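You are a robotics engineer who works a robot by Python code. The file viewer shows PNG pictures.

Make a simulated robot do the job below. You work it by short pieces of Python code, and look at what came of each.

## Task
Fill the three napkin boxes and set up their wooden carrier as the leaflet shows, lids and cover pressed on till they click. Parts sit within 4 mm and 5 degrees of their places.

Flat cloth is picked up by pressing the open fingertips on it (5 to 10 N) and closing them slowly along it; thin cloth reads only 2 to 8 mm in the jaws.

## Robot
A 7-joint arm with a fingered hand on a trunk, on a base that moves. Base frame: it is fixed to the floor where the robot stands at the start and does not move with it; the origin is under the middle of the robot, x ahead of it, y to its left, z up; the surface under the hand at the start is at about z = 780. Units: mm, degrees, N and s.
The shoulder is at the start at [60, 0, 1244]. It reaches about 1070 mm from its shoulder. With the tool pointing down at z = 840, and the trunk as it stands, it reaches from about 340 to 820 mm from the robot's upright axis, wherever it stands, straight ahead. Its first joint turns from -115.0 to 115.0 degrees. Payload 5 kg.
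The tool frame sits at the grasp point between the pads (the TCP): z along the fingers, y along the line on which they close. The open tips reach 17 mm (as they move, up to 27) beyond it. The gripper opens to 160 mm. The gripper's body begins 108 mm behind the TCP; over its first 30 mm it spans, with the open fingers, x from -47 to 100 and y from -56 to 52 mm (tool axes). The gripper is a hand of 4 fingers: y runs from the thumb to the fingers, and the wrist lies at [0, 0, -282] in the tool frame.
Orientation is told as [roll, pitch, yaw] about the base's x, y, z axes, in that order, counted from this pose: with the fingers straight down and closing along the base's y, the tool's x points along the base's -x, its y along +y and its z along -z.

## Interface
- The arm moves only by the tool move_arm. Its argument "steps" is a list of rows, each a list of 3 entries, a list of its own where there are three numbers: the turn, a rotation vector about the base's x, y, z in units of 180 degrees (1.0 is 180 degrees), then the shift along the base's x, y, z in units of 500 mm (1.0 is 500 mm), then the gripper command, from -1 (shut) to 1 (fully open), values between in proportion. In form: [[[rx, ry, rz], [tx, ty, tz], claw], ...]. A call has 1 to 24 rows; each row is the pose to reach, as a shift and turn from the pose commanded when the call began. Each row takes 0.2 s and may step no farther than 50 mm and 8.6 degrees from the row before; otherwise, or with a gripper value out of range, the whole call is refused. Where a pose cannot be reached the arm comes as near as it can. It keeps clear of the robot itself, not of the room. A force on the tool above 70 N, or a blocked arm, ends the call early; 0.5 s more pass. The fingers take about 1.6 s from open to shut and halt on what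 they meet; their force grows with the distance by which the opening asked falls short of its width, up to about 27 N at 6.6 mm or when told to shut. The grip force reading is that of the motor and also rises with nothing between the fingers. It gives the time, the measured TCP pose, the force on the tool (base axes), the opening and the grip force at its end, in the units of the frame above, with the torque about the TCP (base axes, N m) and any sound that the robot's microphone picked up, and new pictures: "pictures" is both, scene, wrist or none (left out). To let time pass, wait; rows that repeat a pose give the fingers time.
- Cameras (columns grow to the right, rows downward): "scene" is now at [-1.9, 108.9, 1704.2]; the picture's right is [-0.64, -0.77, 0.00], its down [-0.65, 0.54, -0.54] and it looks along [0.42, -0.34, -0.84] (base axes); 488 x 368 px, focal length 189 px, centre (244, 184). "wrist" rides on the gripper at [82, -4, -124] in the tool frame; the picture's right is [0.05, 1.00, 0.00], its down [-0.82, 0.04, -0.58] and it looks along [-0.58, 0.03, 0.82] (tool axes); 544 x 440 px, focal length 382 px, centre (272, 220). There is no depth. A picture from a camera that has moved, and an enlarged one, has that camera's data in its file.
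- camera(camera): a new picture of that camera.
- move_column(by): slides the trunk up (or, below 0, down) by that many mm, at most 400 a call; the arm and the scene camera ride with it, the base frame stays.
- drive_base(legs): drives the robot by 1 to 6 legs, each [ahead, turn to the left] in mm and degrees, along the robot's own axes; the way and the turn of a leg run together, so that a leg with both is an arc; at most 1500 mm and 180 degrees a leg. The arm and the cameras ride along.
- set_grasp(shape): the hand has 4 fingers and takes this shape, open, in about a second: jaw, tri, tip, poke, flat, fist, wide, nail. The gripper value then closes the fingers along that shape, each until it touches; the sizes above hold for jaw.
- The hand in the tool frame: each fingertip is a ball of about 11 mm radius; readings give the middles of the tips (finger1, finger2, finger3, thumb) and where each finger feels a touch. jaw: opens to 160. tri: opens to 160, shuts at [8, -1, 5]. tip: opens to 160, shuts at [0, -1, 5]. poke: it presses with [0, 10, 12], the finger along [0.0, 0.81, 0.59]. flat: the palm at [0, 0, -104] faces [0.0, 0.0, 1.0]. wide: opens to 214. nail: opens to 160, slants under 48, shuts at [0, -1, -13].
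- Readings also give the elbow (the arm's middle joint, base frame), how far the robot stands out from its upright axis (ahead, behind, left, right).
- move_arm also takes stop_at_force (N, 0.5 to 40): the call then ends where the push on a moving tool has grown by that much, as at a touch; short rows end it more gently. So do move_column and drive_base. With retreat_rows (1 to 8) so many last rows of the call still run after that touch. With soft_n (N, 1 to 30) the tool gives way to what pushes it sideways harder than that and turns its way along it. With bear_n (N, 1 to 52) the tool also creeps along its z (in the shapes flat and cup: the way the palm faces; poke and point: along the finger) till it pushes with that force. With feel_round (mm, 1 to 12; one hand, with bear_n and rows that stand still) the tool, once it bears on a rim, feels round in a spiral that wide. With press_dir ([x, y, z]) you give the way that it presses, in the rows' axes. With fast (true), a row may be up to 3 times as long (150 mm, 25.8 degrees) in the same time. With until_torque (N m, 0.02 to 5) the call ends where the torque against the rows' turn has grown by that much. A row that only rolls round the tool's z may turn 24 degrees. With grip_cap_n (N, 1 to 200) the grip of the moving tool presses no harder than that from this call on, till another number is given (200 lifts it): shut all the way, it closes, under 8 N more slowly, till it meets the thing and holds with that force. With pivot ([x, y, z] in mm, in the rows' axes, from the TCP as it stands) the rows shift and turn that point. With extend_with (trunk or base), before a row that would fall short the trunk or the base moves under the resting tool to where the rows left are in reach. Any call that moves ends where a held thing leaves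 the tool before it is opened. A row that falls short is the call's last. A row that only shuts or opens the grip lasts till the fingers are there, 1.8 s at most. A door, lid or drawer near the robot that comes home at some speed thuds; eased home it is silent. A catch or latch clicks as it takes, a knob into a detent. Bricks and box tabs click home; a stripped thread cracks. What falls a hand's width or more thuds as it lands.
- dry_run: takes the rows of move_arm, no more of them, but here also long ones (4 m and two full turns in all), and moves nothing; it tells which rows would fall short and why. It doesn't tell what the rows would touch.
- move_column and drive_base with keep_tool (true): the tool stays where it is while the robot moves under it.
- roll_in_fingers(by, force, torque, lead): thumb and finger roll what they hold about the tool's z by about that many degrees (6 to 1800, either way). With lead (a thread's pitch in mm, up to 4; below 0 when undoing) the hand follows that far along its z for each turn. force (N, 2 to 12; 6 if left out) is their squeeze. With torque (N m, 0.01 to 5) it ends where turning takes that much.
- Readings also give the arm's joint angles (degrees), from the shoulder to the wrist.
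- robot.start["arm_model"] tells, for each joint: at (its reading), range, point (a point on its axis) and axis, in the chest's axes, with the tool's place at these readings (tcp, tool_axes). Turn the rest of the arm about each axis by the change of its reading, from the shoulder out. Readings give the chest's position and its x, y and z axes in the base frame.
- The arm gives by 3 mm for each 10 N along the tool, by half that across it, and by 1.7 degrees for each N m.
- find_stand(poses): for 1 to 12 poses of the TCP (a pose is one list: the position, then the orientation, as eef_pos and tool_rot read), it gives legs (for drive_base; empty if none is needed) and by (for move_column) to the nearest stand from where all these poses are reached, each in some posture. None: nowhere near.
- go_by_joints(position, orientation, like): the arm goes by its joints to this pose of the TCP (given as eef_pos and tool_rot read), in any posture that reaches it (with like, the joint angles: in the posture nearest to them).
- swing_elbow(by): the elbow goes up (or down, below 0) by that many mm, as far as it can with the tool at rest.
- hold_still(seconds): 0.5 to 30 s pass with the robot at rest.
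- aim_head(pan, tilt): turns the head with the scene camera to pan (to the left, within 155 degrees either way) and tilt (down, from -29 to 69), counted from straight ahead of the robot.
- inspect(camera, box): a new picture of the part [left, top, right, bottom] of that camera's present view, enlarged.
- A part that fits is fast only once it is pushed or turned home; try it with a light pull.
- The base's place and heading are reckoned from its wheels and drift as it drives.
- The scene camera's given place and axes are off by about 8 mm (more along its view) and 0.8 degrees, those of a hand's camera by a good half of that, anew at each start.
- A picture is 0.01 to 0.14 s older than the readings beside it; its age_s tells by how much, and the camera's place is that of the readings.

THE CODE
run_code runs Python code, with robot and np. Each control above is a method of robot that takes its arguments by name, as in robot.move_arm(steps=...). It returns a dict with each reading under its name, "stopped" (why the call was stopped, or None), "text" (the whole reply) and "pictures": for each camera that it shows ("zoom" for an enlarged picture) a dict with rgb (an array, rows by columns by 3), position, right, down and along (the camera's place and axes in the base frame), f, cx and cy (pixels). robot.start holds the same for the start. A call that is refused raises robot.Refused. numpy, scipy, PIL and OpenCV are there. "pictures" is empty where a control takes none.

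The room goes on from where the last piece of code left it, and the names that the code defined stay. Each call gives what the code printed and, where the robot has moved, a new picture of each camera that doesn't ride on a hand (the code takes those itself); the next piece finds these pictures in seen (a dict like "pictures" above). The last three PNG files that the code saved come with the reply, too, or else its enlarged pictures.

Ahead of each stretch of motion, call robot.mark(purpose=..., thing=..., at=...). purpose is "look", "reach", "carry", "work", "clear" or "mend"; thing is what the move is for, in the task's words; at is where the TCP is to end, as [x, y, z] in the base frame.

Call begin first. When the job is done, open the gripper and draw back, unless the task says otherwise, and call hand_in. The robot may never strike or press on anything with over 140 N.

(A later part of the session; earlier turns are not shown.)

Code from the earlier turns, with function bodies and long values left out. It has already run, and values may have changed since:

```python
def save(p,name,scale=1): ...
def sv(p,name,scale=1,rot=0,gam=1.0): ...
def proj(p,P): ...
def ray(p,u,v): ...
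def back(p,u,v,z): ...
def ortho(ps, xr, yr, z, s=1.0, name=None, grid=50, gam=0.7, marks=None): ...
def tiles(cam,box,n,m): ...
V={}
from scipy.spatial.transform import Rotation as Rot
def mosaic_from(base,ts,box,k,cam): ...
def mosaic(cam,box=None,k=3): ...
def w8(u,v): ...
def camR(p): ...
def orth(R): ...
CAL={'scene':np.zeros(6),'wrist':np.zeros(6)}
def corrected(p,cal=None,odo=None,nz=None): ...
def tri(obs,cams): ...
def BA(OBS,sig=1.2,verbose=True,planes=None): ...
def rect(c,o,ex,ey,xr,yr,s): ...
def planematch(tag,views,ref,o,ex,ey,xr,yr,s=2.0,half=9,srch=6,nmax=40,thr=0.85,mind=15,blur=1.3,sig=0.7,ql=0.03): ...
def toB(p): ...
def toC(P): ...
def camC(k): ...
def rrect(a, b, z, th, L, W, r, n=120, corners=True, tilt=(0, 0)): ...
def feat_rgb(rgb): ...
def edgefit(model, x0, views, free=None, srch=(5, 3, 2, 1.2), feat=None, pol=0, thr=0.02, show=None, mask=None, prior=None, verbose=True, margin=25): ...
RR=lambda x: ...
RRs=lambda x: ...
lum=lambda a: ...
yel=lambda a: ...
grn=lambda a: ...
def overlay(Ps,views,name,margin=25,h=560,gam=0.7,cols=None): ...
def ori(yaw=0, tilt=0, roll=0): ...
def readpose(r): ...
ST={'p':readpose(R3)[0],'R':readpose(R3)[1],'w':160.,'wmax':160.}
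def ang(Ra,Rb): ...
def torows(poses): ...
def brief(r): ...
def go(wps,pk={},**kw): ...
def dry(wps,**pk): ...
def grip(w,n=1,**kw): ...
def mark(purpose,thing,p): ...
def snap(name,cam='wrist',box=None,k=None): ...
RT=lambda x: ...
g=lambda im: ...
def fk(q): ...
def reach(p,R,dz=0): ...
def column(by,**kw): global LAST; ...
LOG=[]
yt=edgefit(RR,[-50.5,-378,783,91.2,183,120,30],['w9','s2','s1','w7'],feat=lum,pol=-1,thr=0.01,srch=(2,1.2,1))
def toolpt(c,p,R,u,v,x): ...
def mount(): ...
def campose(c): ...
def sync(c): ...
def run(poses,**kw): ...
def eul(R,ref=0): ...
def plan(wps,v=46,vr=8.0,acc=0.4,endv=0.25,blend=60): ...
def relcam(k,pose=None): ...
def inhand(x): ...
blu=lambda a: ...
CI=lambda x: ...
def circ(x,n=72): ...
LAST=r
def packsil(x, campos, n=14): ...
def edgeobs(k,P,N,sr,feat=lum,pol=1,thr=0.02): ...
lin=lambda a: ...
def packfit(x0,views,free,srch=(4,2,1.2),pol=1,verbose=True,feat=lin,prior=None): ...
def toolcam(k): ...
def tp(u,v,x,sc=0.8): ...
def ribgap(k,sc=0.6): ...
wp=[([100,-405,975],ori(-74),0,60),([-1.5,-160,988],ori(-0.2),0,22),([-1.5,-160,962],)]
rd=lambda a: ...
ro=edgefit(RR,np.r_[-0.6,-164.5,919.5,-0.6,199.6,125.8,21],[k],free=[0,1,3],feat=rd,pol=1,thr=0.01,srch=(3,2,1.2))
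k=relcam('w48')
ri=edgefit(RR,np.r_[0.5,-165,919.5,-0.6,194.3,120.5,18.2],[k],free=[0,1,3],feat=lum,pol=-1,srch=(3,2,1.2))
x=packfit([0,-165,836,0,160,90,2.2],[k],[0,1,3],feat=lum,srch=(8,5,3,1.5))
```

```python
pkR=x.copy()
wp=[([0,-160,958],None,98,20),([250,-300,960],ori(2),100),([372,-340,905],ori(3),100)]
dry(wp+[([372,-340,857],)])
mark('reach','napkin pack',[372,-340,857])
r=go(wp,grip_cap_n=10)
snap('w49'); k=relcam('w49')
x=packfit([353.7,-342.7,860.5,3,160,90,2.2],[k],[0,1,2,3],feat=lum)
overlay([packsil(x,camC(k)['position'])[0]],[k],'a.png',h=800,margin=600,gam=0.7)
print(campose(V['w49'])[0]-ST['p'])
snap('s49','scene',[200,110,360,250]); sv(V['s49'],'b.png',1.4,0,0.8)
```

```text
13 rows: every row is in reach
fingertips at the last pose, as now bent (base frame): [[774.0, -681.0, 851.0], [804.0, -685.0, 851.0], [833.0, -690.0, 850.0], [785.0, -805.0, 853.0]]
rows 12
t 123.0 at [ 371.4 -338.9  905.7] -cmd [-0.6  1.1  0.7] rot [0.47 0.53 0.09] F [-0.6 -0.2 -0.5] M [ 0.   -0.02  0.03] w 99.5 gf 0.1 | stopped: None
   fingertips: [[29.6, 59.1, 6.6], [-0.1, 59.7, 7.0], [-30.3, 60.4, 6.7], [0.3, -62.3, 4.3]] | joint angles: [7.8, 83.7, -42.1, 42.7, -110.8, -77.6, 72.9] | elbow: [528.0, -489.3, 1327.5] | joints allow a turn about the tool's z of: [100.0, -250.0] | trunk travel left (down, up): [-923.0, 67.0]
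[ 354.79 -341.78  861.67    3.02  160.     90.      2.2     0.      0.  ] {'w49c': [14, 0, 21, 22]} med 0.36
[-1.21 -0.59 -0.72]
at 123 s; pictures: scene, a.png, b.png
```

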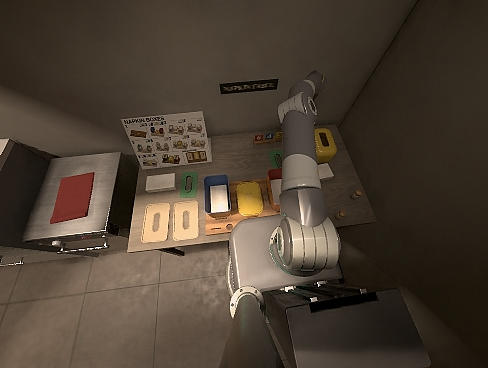

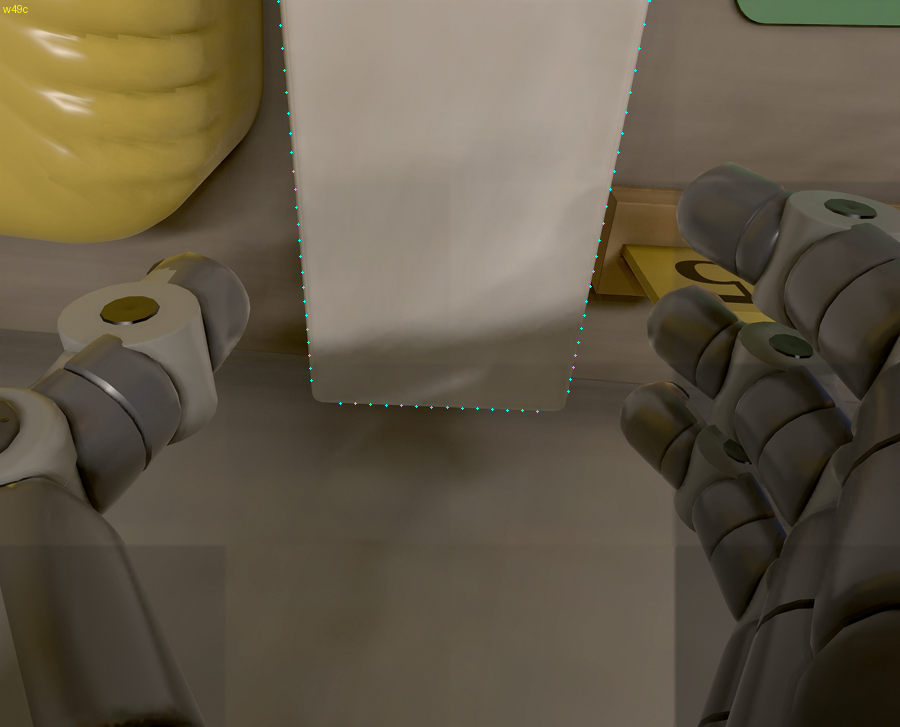

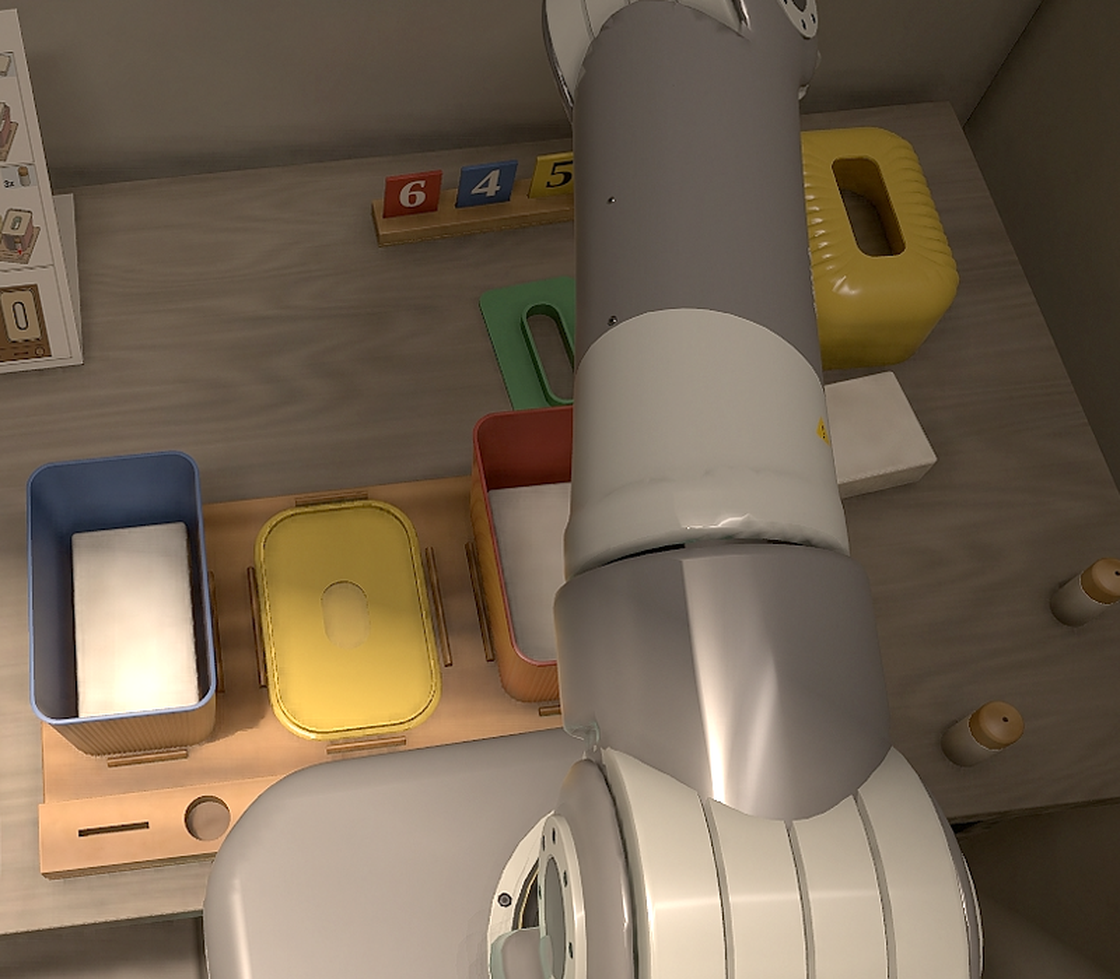

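```python
def rebias(n=5):
    L=[(p,R,r_) for p,R,r_ in LOG[-n:] if np.linalg.norm(r_['ft_force'])<2.5]
    dp=np.mean([readpose(r_)[0]-p for p,R,r_ in L],0)
    dr=np.mean([Rot.from_matrix(R.T@readpose(r_)[1]).as_rotvec() for p,R,r_ in L],0)
    print('bias',len(L),dp.round(2),np.degrees(dr).round(2))
    ST['p']=ST['p']+dp*0.7; ST['R']=ST['R']@Rot.from_rotvec(dr).as_matrix(); LOG.clear()
rebias(6); V['w49']['cmd']=(ST['p'].copy(),ST['R'].copy()); k=relcam('w49')
x=packfit([353.7,-342.7,860.5,3,160,90,2.2],[k],[0,1,2,3],feat=lum)
ri=edgefit(RR,np.r_[0,-165,919.5,-0.6,194.3,120.5,18.2],['s49'],free=[0,1,3],feat=lum,pol=-1,srch=(3,2,1.2),mask=lambda k,P,N,uv,c:P[:,1]>-160)
c=camC('s49'); P,N,vis=packsil([0,-165.9,836,-0.66,160,90,2.2],c['position']); ok,q,n=edgeobs('s49',P[:14],N[:14],6)
print([back(c,u,v,835).round(1)[:2].tolist() for u,v in q[ok]])
P,N,vis=packsil([0,164.4,836,-0.3,160,90,2.2],c['position']); ok,q,n=edgeobs('s49',P[:14],N[:14],6)
print([back(c,u,v,835).round(1)[:2].tolist() for u,v in q[ok]][::3])
ortho(camC(k),(290,470),(-480,-230),782,4,'a.png',grid=10,gam=0.7)
```

```text
bias 6 [-0.63  0.92  0.2 ] [-0.35  0.37 -0.14]
[ 353.65 -340.87  861.92    3.1   160.     90.      2.2     0.      0.  ] {'w49c': [14, 0, 21, 22]} med 0.12
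[  -1.23 -164.05  919.5    -0.66  194.3   120.5    18.2 ] {'s49': (42, 0.02)}
[[76.1, -190.9], [76.0, -185.4], [76.2, -180.0], [76.1, -174.5], [76.5, -169.1], [76.3, -163.7], [76.5, -158.3], [76.4, -152.8], [76.6, -147.4], [76.5, -142.0], [76.7, -136.5], [76.7, -131.1]]
[[78.6, 128.6], [78.6, 144.9], [78.6, 161.2], [78.7, 177.5], [78.9, 193.8]]
at 123 s; pictures: a.png
```

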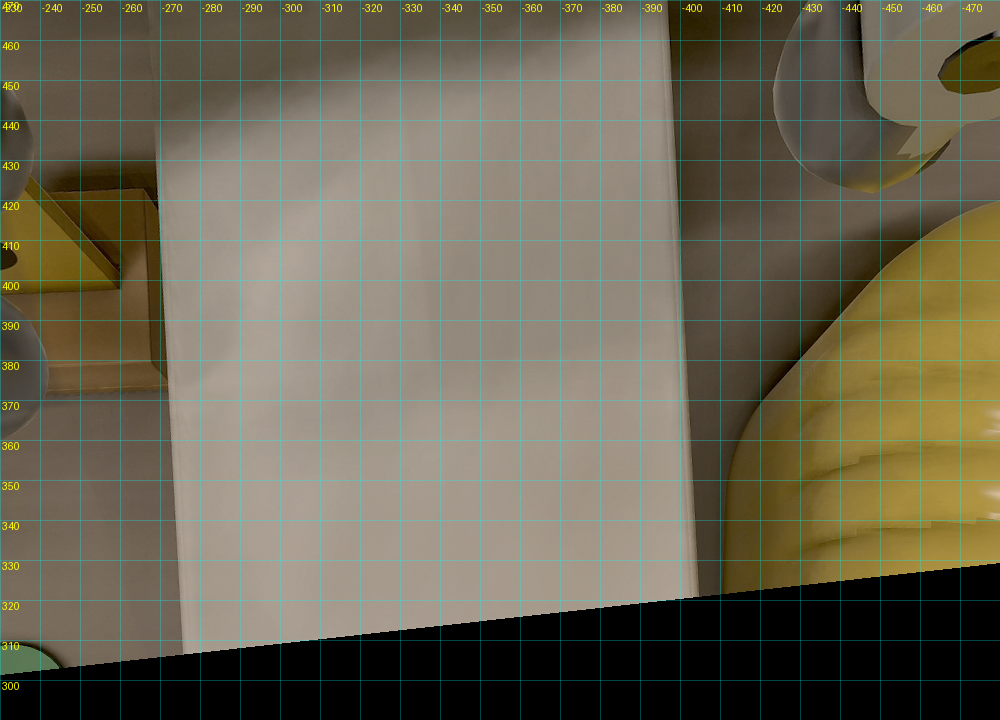

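```python
r=go([([378,-338.6,892],ori(3),100,8),([378,-338.6,868],)],pk=dict(v=20))
r=go([([378,-338.6,857],)],pk=dict(v=4,acc=1,endv=1),stop_at_force=2.5)
r=grip(0,grip_cap_n=10)
snap('w50'); k=relcam('w50')
x=packfit([353.7,-342.5,860.5,3,160,90,2.2],[k],[0,1,2,3],feat=lum,srch=(3,2,1.2))
overlay([packsil(x,camC(k)['position'])[0]],[k],'a.png',h=700,margin=600,gam=0.7)
print(inhand(x)[0])
```

```text
rows 4
t 124.2 at [ 377.5 -338.7  869.6] -cmd [-0.5 -0.1  1.6] rot [-0.19 -0.11 -0.01] F [-0.8  0.5 -0.1] M [ 0.02 -0.02  0.  ] w 99.5 gf 0.2 | stopped: None
   fingertips: [[29.6, 59.1, 6.6], [-0.1, 59.7, 7.0], [-30.3, 60.4, 6.7], [0.3, -62.3, 4.3]] | joint angles: [9.1, 88.6, -42.3, 37.2, -110.6, -76.1, 74.4] | elbow: [526.4, -498.5, 1291.7] | joints allow a turn about the tool's z of: [100.0, -250.0] | trunk travel left (down, up): [-923.0, 67.0]
rows 3
t 125.3 at [ 377.3 -339.1  858.2] -cmd [-0.7 -0.5  1.2] rot [-0.19 -0.11 -0.01] F [ 0.1  0.  -0.2] M [0.02 0.02 0.01] w 99.5 gf 0.1 | stopped: None
   fingertips: [[29.6, 59.1, 6.6], [-0.1, 59.7, 7.0], [-30.3, 60.4, 6.7], [0.3, -62.3, 4.3]] | joint angles: [9.5, 89.9, -42.4, 35.8, -110.6, -75.7, 74.7] | elbow: [524.3, -499.5, 1282.6] | joints allow a turn about the tool's z of: [90.0, -250.0] | trunk travel left (down, up): [-923.0, 67.0]
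t 126.6 at [ 377.5 -338.8  858.5] -cmd [-0.5 -0.2  1.5] rot [-0.29 -0.22 -0.01] F [-0.5 -0.3 -0.5] M [0.03 0.01 0.  ] w 86.4 gf 9.9 | stopped: None
   mean force: [0.32, -0.09, -0.05] | fingertips: [[30.0, 52.9, 6.3], [0.1, 53.2, 6.1], [-29.5, 53.0, 6.5], [-0.1, -56.7, 3.7]] | touch: [[29.2, 44.1, 6.1], [0.1, 43.9, 7.1], [-30.0, 43.6, 6.7], [-0.3, -46.2, 4.1]] | joint angles: [9.4, 89.9, -42.4, 35.9, -110.5, -75.6, 74.6] | elbow: [523.8, -499.1, 1286.8] | joints allow a turn about the tool's z of: [90.0, -250.0] | trunk travel left (down, up): [-923.0, 67.0]
[ 353.44 -341.2   861.21    2.97  160.     90.      2.2     0.      0.  ] {'w50c': [14, 0, 22, 22]} med 0.14
[24.66 -1.31 -4.21]
at 127 s; pictures: scene, a.png
```

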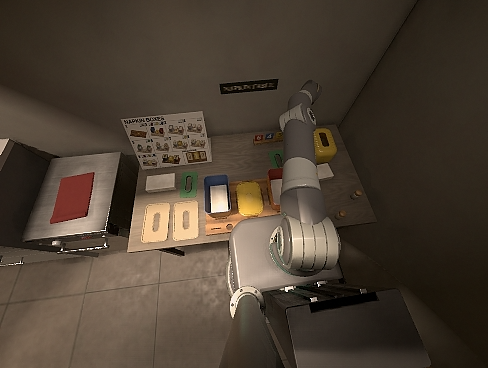

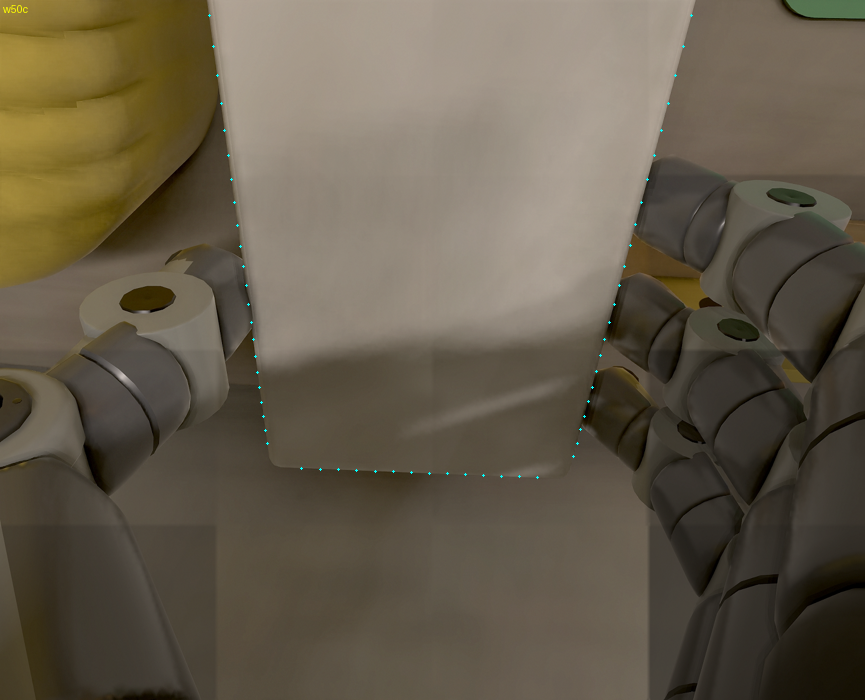

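```python
mark('carry','napkin pack',[24.7,2.2,832])
wp=[([372,-336,925],None,0,35),([260,2,915],ori(0),0,80),([24.7,2.2,862],None,0,18),([24.7,2.2,842],)]
r=go(wp,grip_cap_n=10)
snap('w51'); k=relcam('w51')
x=packfit([0,0.9,846,0,160,90,2.2],[k],[0,1,2,3],feat=lum,srch=(3,2,1.2),pol=0)
yy=edgefit(RT,np.r_[0,1.7,801,0,yt[4:],0,0],[k],free=[1,3],feat=lum,pol=-1,thr=0.01,srch=(2,1))
overlay([packsil(x,camC(k)['position'])[0],RT(yy)[0]],[k],'a.png',h=800,margin=600,gam=0.8)
print(inhand(x)[0],campose(V['w51'])[0]-ST['p'])
```

```text
rows 16
t 130.4 at [ 23.8   2.  841.6] -cmd [-0.9 -0.2 -0.4] rot [-0.1  -0.1   0.29] F [ 0.2 -0.3 -1.4] M [-0.01 -0.01 -0.04] w 85.0 gf 9.6 | stopped: None
   fingertips: [[29.7, 52.0, 7.8], [0.4, 52.5, 5.2], [-29.3, 52.4, 5.9], [-0.1, -56.7, 3.7]] | touch: [[30.0, 43.9, 7.0], [0.3, 44.4, 5.8], [-29.4, 43.4, 6.0], [0.1, -45.9, 4.4]] | joint angles: [-38.5, 57.7, -25.9, 129.3, -72.9, -25.3, 20.3] | elbow: [483.8, -195.8, 1488.2] | joints allow a turn about the tool's z of: [330.0, -230.0] | trunk travel left (down, up): [-923.0, 67.0]
[  1.21   0.88 846.06  -0.05 160.    90.     2.2    0.     0.  ] {'w51c': [13, 0, 23, 22]} med 0.46
[  0.     3.42 801.     0.08 184.68 120.03  34.34   0.     0.  ] {'w51c': (43, 0.85)}
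[23.49 -1.32 -4.06] [-1.97 -1.39  0.15]
at 130 s; pictures: scene, a.png
```

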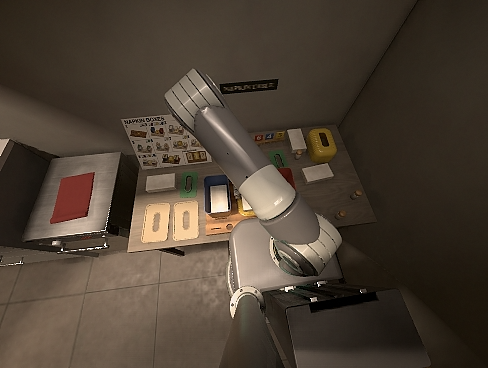

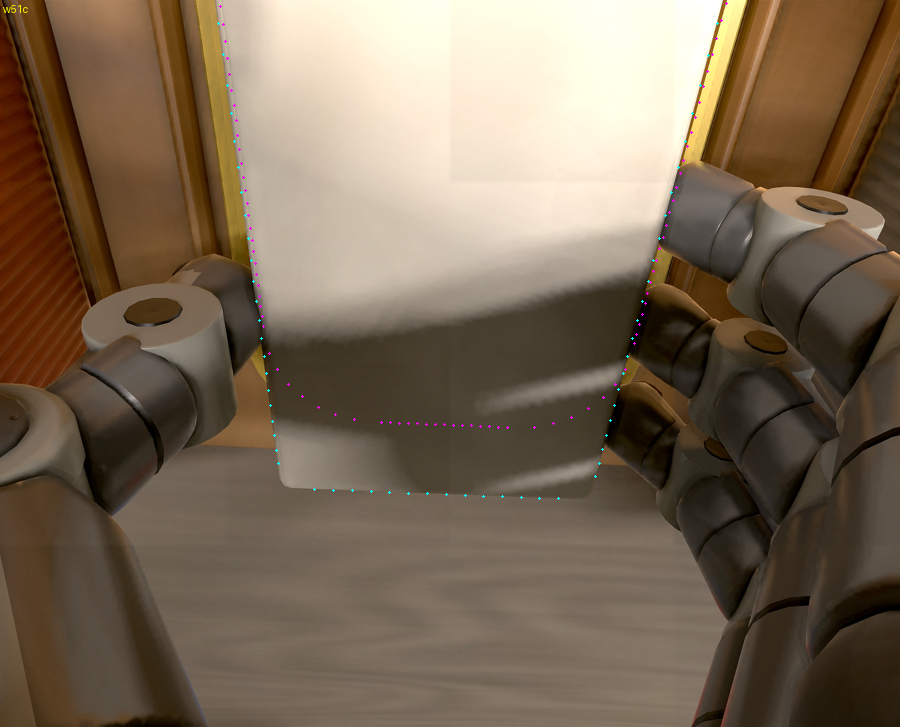

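```python
c=camC(k); sc=900/1632
yo=edgefit(RRs,[0,2,794.5,0,200,135,39],[k],free=[1],feat=yel,pol=1,thr=0.005,srch=(3,1.5))
print(back(c,240/sc,447/sc,792.1),back(c,615/sc,463/sc,792.1))
db=np.clip(yo[1]-0.8-x[1],-1.5,1.5); print(db)
p=ST['p']+[0.3,db,0]
r=go([([p[0],p[1],828.5],)],pk=dict(v=4.5,acc=1,endv=0.7),stop_at_force=2.5)
mark('clear','napkin pack',ST['p']+[0,0,100])
r=grip(100,grip_cap_n=10)
snap('w52'); k=relcam('w52')
pkY=packfit([0.5,1.5,836,0,160,90,2.2],[k],[0,1,2,3],feat=lum,srch=(3,2,1.2),pol=0)
overlay([packsil(pkY,camC(k)['position'])[0]],[k],'a.png',h=600,margin=600,gam=0.8)
```

```text
[  0.     2.37 794.5    0.   200.   135.    39.  ] {'w51c': (33, 1.12)}
[115.57 -74.48 792.1 ] [116.09  72.09 792.1 ]
0.6925846912396337
rows 4
t 131.8 at [ 25.    2.3 831.9] -cmd [ 0.1 -0.4  0. ] rot [-0.1  -0.    0.39] F [0.6 0.  0.6] M [0.01 0.02 0.02] w 84.6 gf 10.1 | stopped: stopped in row 4: the force on the tool changed by as much as was asked; the commanded pose now lies on the row's line, as far along as the tool got
   fingertips: [[29.7, 52.0, 7.8], [0.4, 52.5, 5.2], [-29.3, 52.4, 5.9], [-0.1, -56.7, 3.7]] | touch: [[29.8, 44.6, 7.3], [-0.1, 44.4, 6.5], [-29.6, 43.2, 6.4], [0.2, -46.1, 3.8]] | joint angles: [-38.1, 59.3, -25.3, 128.3, -71.1, -25.5, 19.0] | elbow: [488.2, -194.0, 1479.8] | joints allow a turn about the tool's z of: [330.0, -230.0] | trunk travel left (down, up): [-923.0, 67.0] | stopped in row 4: the force on the tool changed by as much as was asked; the commanded pose now lies on the row's line, as far along as the tool got
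t 132.9 at [ 24.9   2.3 831.9] -cmd [ 0.  -0.4  0. ] rot [-0.1  -0.    0.39] F [-1.1  0.2  0.2] M [-0.02  0.03 -0.03] w 97.4 gf 0.1 | stopped: None
   mean force: [-0.04, 0.1, -0.12] | fingertips: [[31.0, 60.0, 6.6], [0.7, 59.9, 6.6], [-29.7, 59.6, 5.6], [-0.1, -63.3, 4.6]] | joint angles: [-38.1, 59.3, -25.3, 128.3, -71.1, -25.4, 19.0] | elbow: [488.2, -195.1, 1480.1] | joints allow a turn about the tool's z of: [330.0, -230.0] | trunk travel left (down, up): [-923.0, 67.0]
[  0.87   1.33 836.63  -0.04 160.    90.     2.2    0.     0.  ] {'w52c': [14, 0, 23, 21]} med 0.19
at 133 s; pictures: scene, a.png
```

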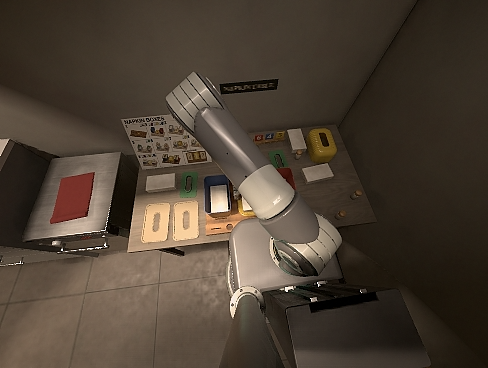

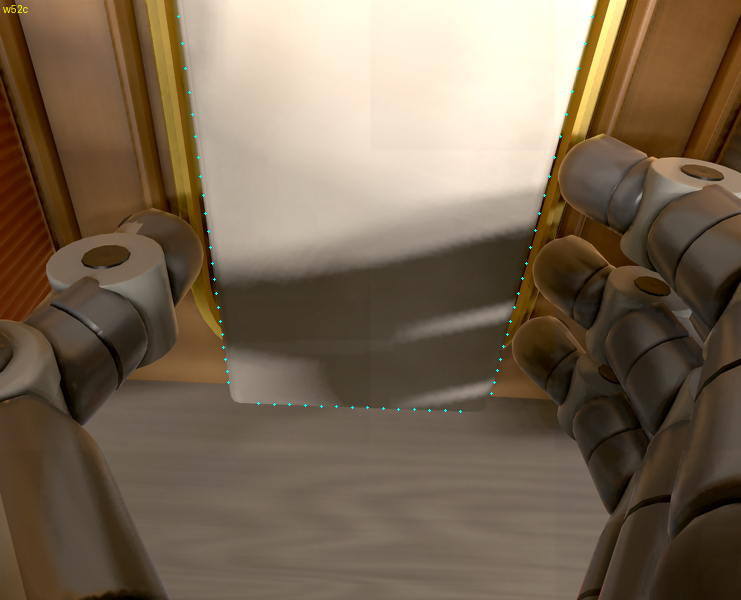

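```python
CAL['wrist'][:3]+=orth(camR(V['w3'])).T@np.array([0,0,-1.1])
wp=[([27,2.5,870],None,100,18),([250,2.5,905],None,100,70),([372,-335,905],ori(0),100,25),([374,-346,888],ori(0),100)]
dry(wp+[([378,-346,817],)])
mark('reach','napkin pack',[378,-346,817])
r=go(wp)
snap('w53'); k=relcam('w53')
x=packfit([357,-348,820,0,160,90,2.2],[k],[0,1,2,3],feat=lum,srch=(8,5,3,1.5))
overlay([packsil(x,camC(k)['position'])[0]],[k],'a.png',h=800,margin=600,gam=0.7)
print(campose(V['w53'])[0]-ST['p'])
snap('s53','scene',[200,110,360,250])
y_=packfit([0,1,835.6,0,160,90,2.2],['s53'],[0,1,3],srch=(3,2,1.2),feat=lin)
overlay([packsil(y_,camC('s53')['position'])[0]],['s53'],'b.png',h=700,margin=60,gam=0.9)
```

```text
17 rows: every row is in reach
fingertips at the last pose, as now bent (base frame): [[783.0, -686.0, 810.0], [812.0, -693.0, 811.0], [841.0, -699.0, 811.0], [786.0, -813.0, 813.0]]
rows 16
t 136.7 at [ 373.8 -347.1  887.1] -cmd [-0.2 -1.1 -0.9] rot [-0.1  -0.2  -0.11] F [-0.7  0.5  0. ] M [0.01 0.03 0.02] w 97.7 gf 0.1 | stopped: None
   fingertips: [[31.0, 60.0, 6.6], [0.7, 59.9, 6.6], [-29.7, 59.6, 5.6], [-0.1, -63.3, 4.6]] | joint angles: [8.9, 86.0, -42.3, 40.1, -110.7, -76.5, 76.0] | elbow: [526.7, -494.9, 1312.1] | joints allow a turn about the tool's z of: [90.0, -260.0] | trunk travel left (down, up): [-923.0, 67.0]
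[ 353.95 -343.9   820.18    0.05  160.     90.      2.2     0.      0.  ] {'w53c': [14, 0, 22, 21]} med 0.13
[-1.17 -1.15 -1.81]
[  0.13   1.09 835.6    0.5  160.    90.     2.2    0.     0.  ] {'s53': [14, 0, 0, 28]} med 0.01
at 137 s; pictures: scene, a.png, b.png
```

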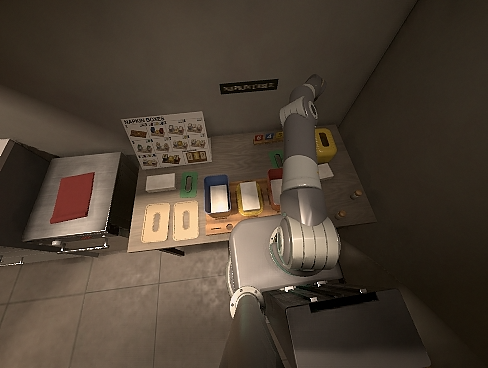

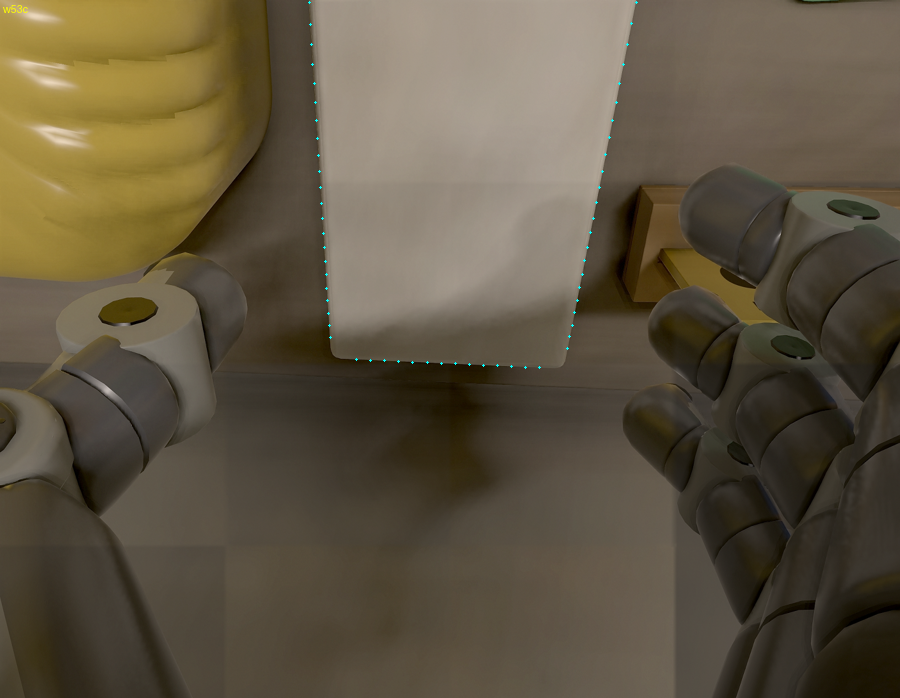

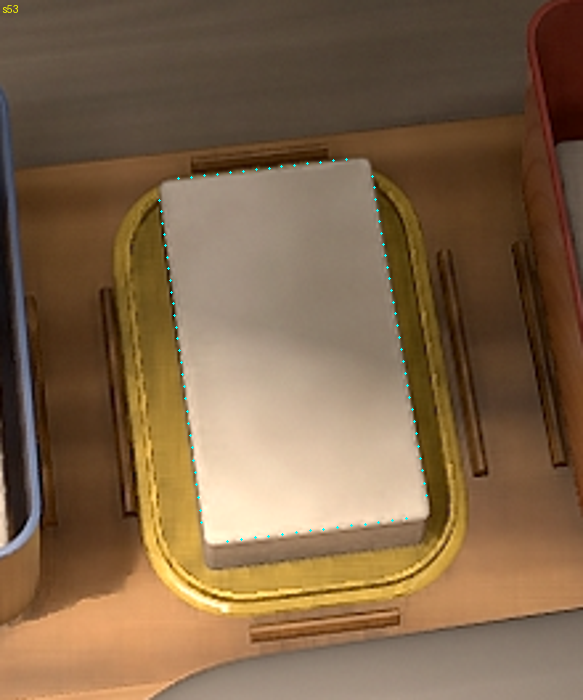

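```python
sv(V['w53'],'a.png',2); sv(V['s53'],'b.png',3)
```

```text
at 137 s; pictures: none, as the robot has not moved
```

View /tmp/a.png

```text
The path /tmp/a.png does not exist. Please provide a valid path.
```

```python
import os; print(os.getcwd())
snap('w54'); snap('s54','scene')
print(V['w54']['rgb'].shape,V['s54']['rgb'].shape)
sv(V['w54'],'a.png',1,gam=0.8); sv(V['s54'],'b.png',0.7,gam=0.8)
print(LAST['text'])
```

```text
/workdir/runs/start0
(1320, 1632, 3) (1840, 2440, 3)
t: 136.7
eef_pos: [795.2, -751.5, 887.1]
tool_rot: [-0.1, -0.2, -12.4]
ft_force: [-0.6, 0.6, 0.0]
moment: [0.02, 0.03, 0.02]
grip_width: 97.7
gripper_force: 0.1
shape: jaw
fingertips: [[31.0, 60.0, 6.6], [0.7, 59.9, 6.6], [-29.7, 59.6, 5.6], [-0.1, -63.3, 4.6]]
joint angles: [8.9, 86.0, -42.3, 40.1, -110.7, -76.5, 76.0]
elbow: [526.7, -494.9, 1312.1]
joints allow a turn about the tool's z of: [90.0, -260.0]
trunk travel left (down, up): [-923.0, 67.0]
robot x, y, heading: [109.4, -333.8, -10.3]
stands out: [805.0, 302.0, 345.0, 384.0]
chest position: [110.6, -331.2, 1314.1]
chest axes: [[0.9832, -0.1824, -0.0001], [0.1824, 0.9832, 0.0], [0.0001, 0.0, 1.0]]
head pan, tilt: [-8.0, 63.9]
at 137 s; pictures: a.png, b.png
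```

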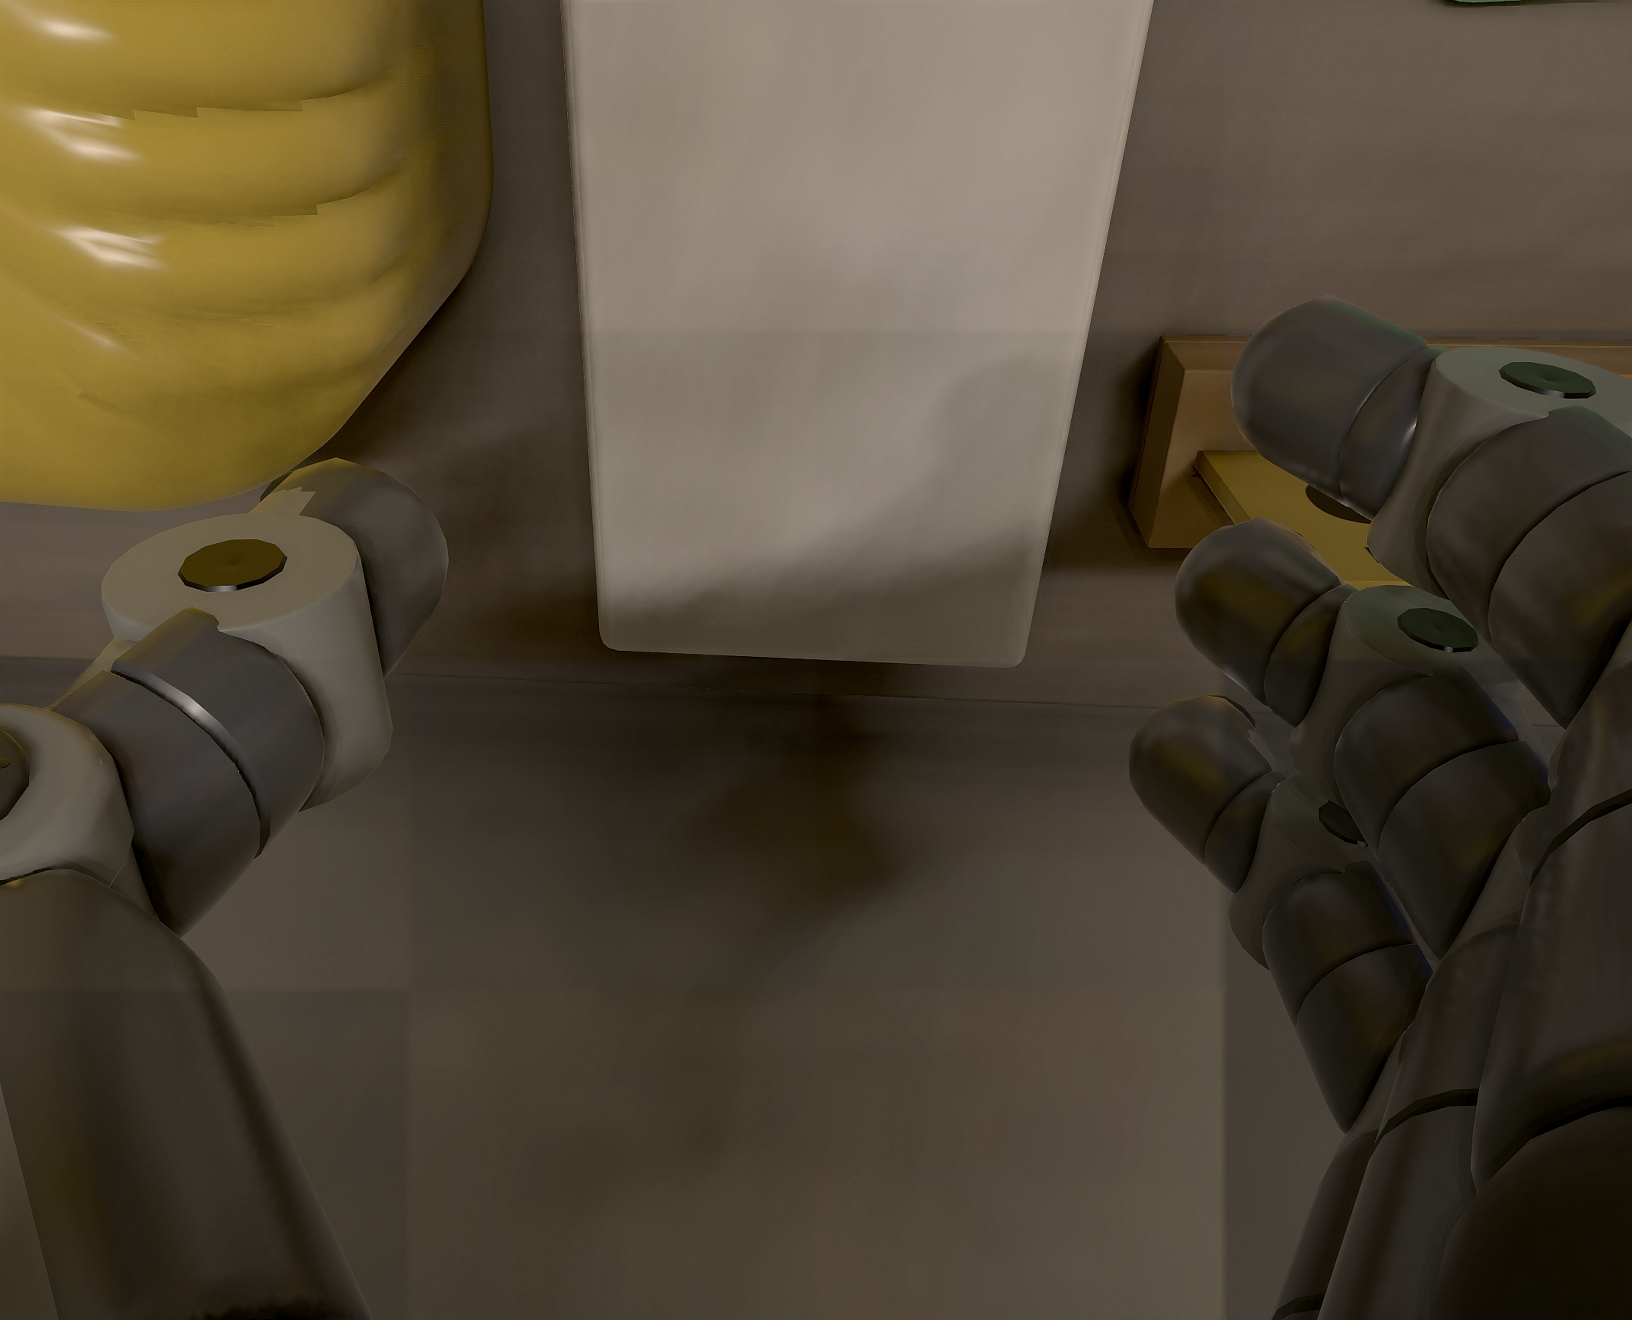

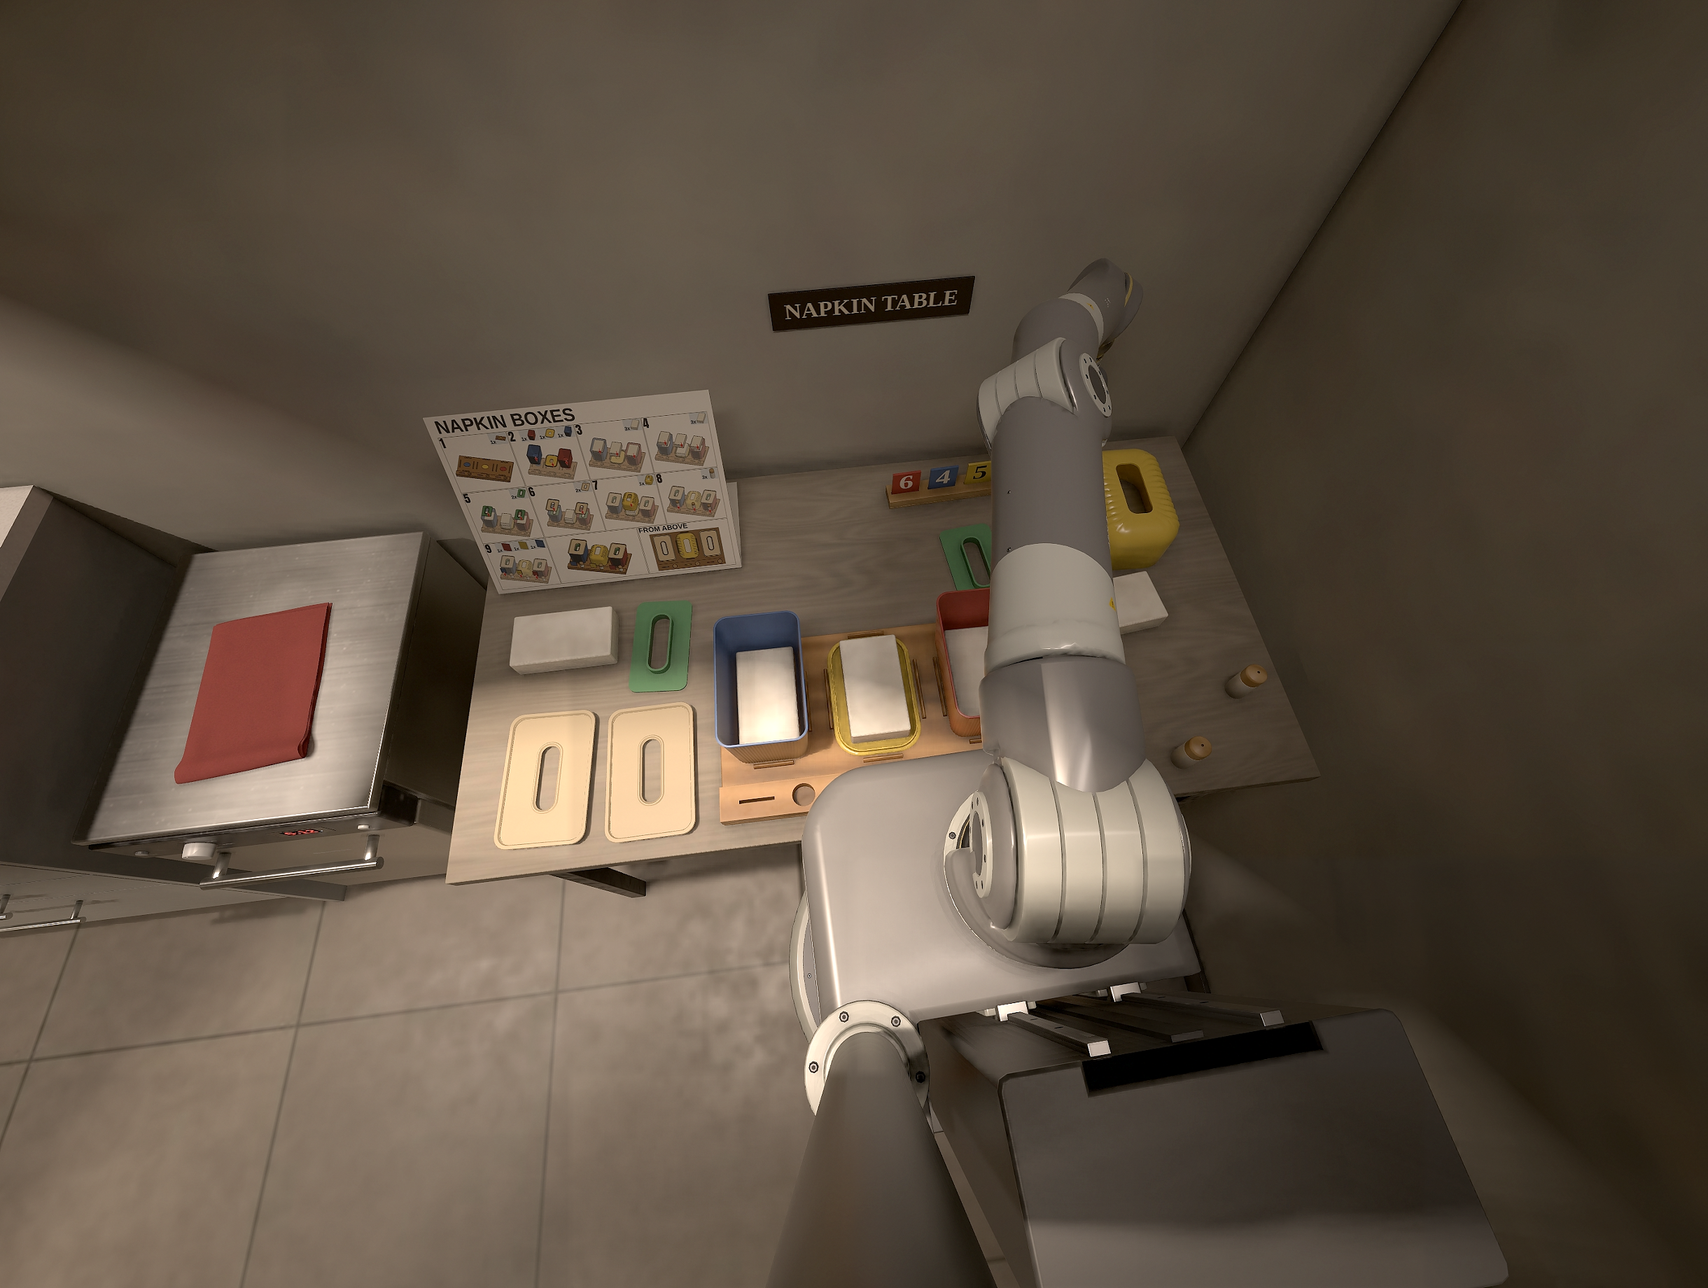

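```python
r=robot.inspect(camera='scene',box=[118,108,170,147]); sv(r['pictures']['zoom'],'a.png',2.5,gam=0.7)
r=robot.inspect(camera='scene',box=[162,108,214,147]); sv(r['pictures']['zoom'],'b.png',2.5,gam=0.7)
r=robot.inspect(camera='scene',box=[140,135,214,175]); sv(r['pictures']['zoom'],'c.png',3,gam=0.7)
```

```text
at 137 s; pictures: a.png, b.png, c.png
```

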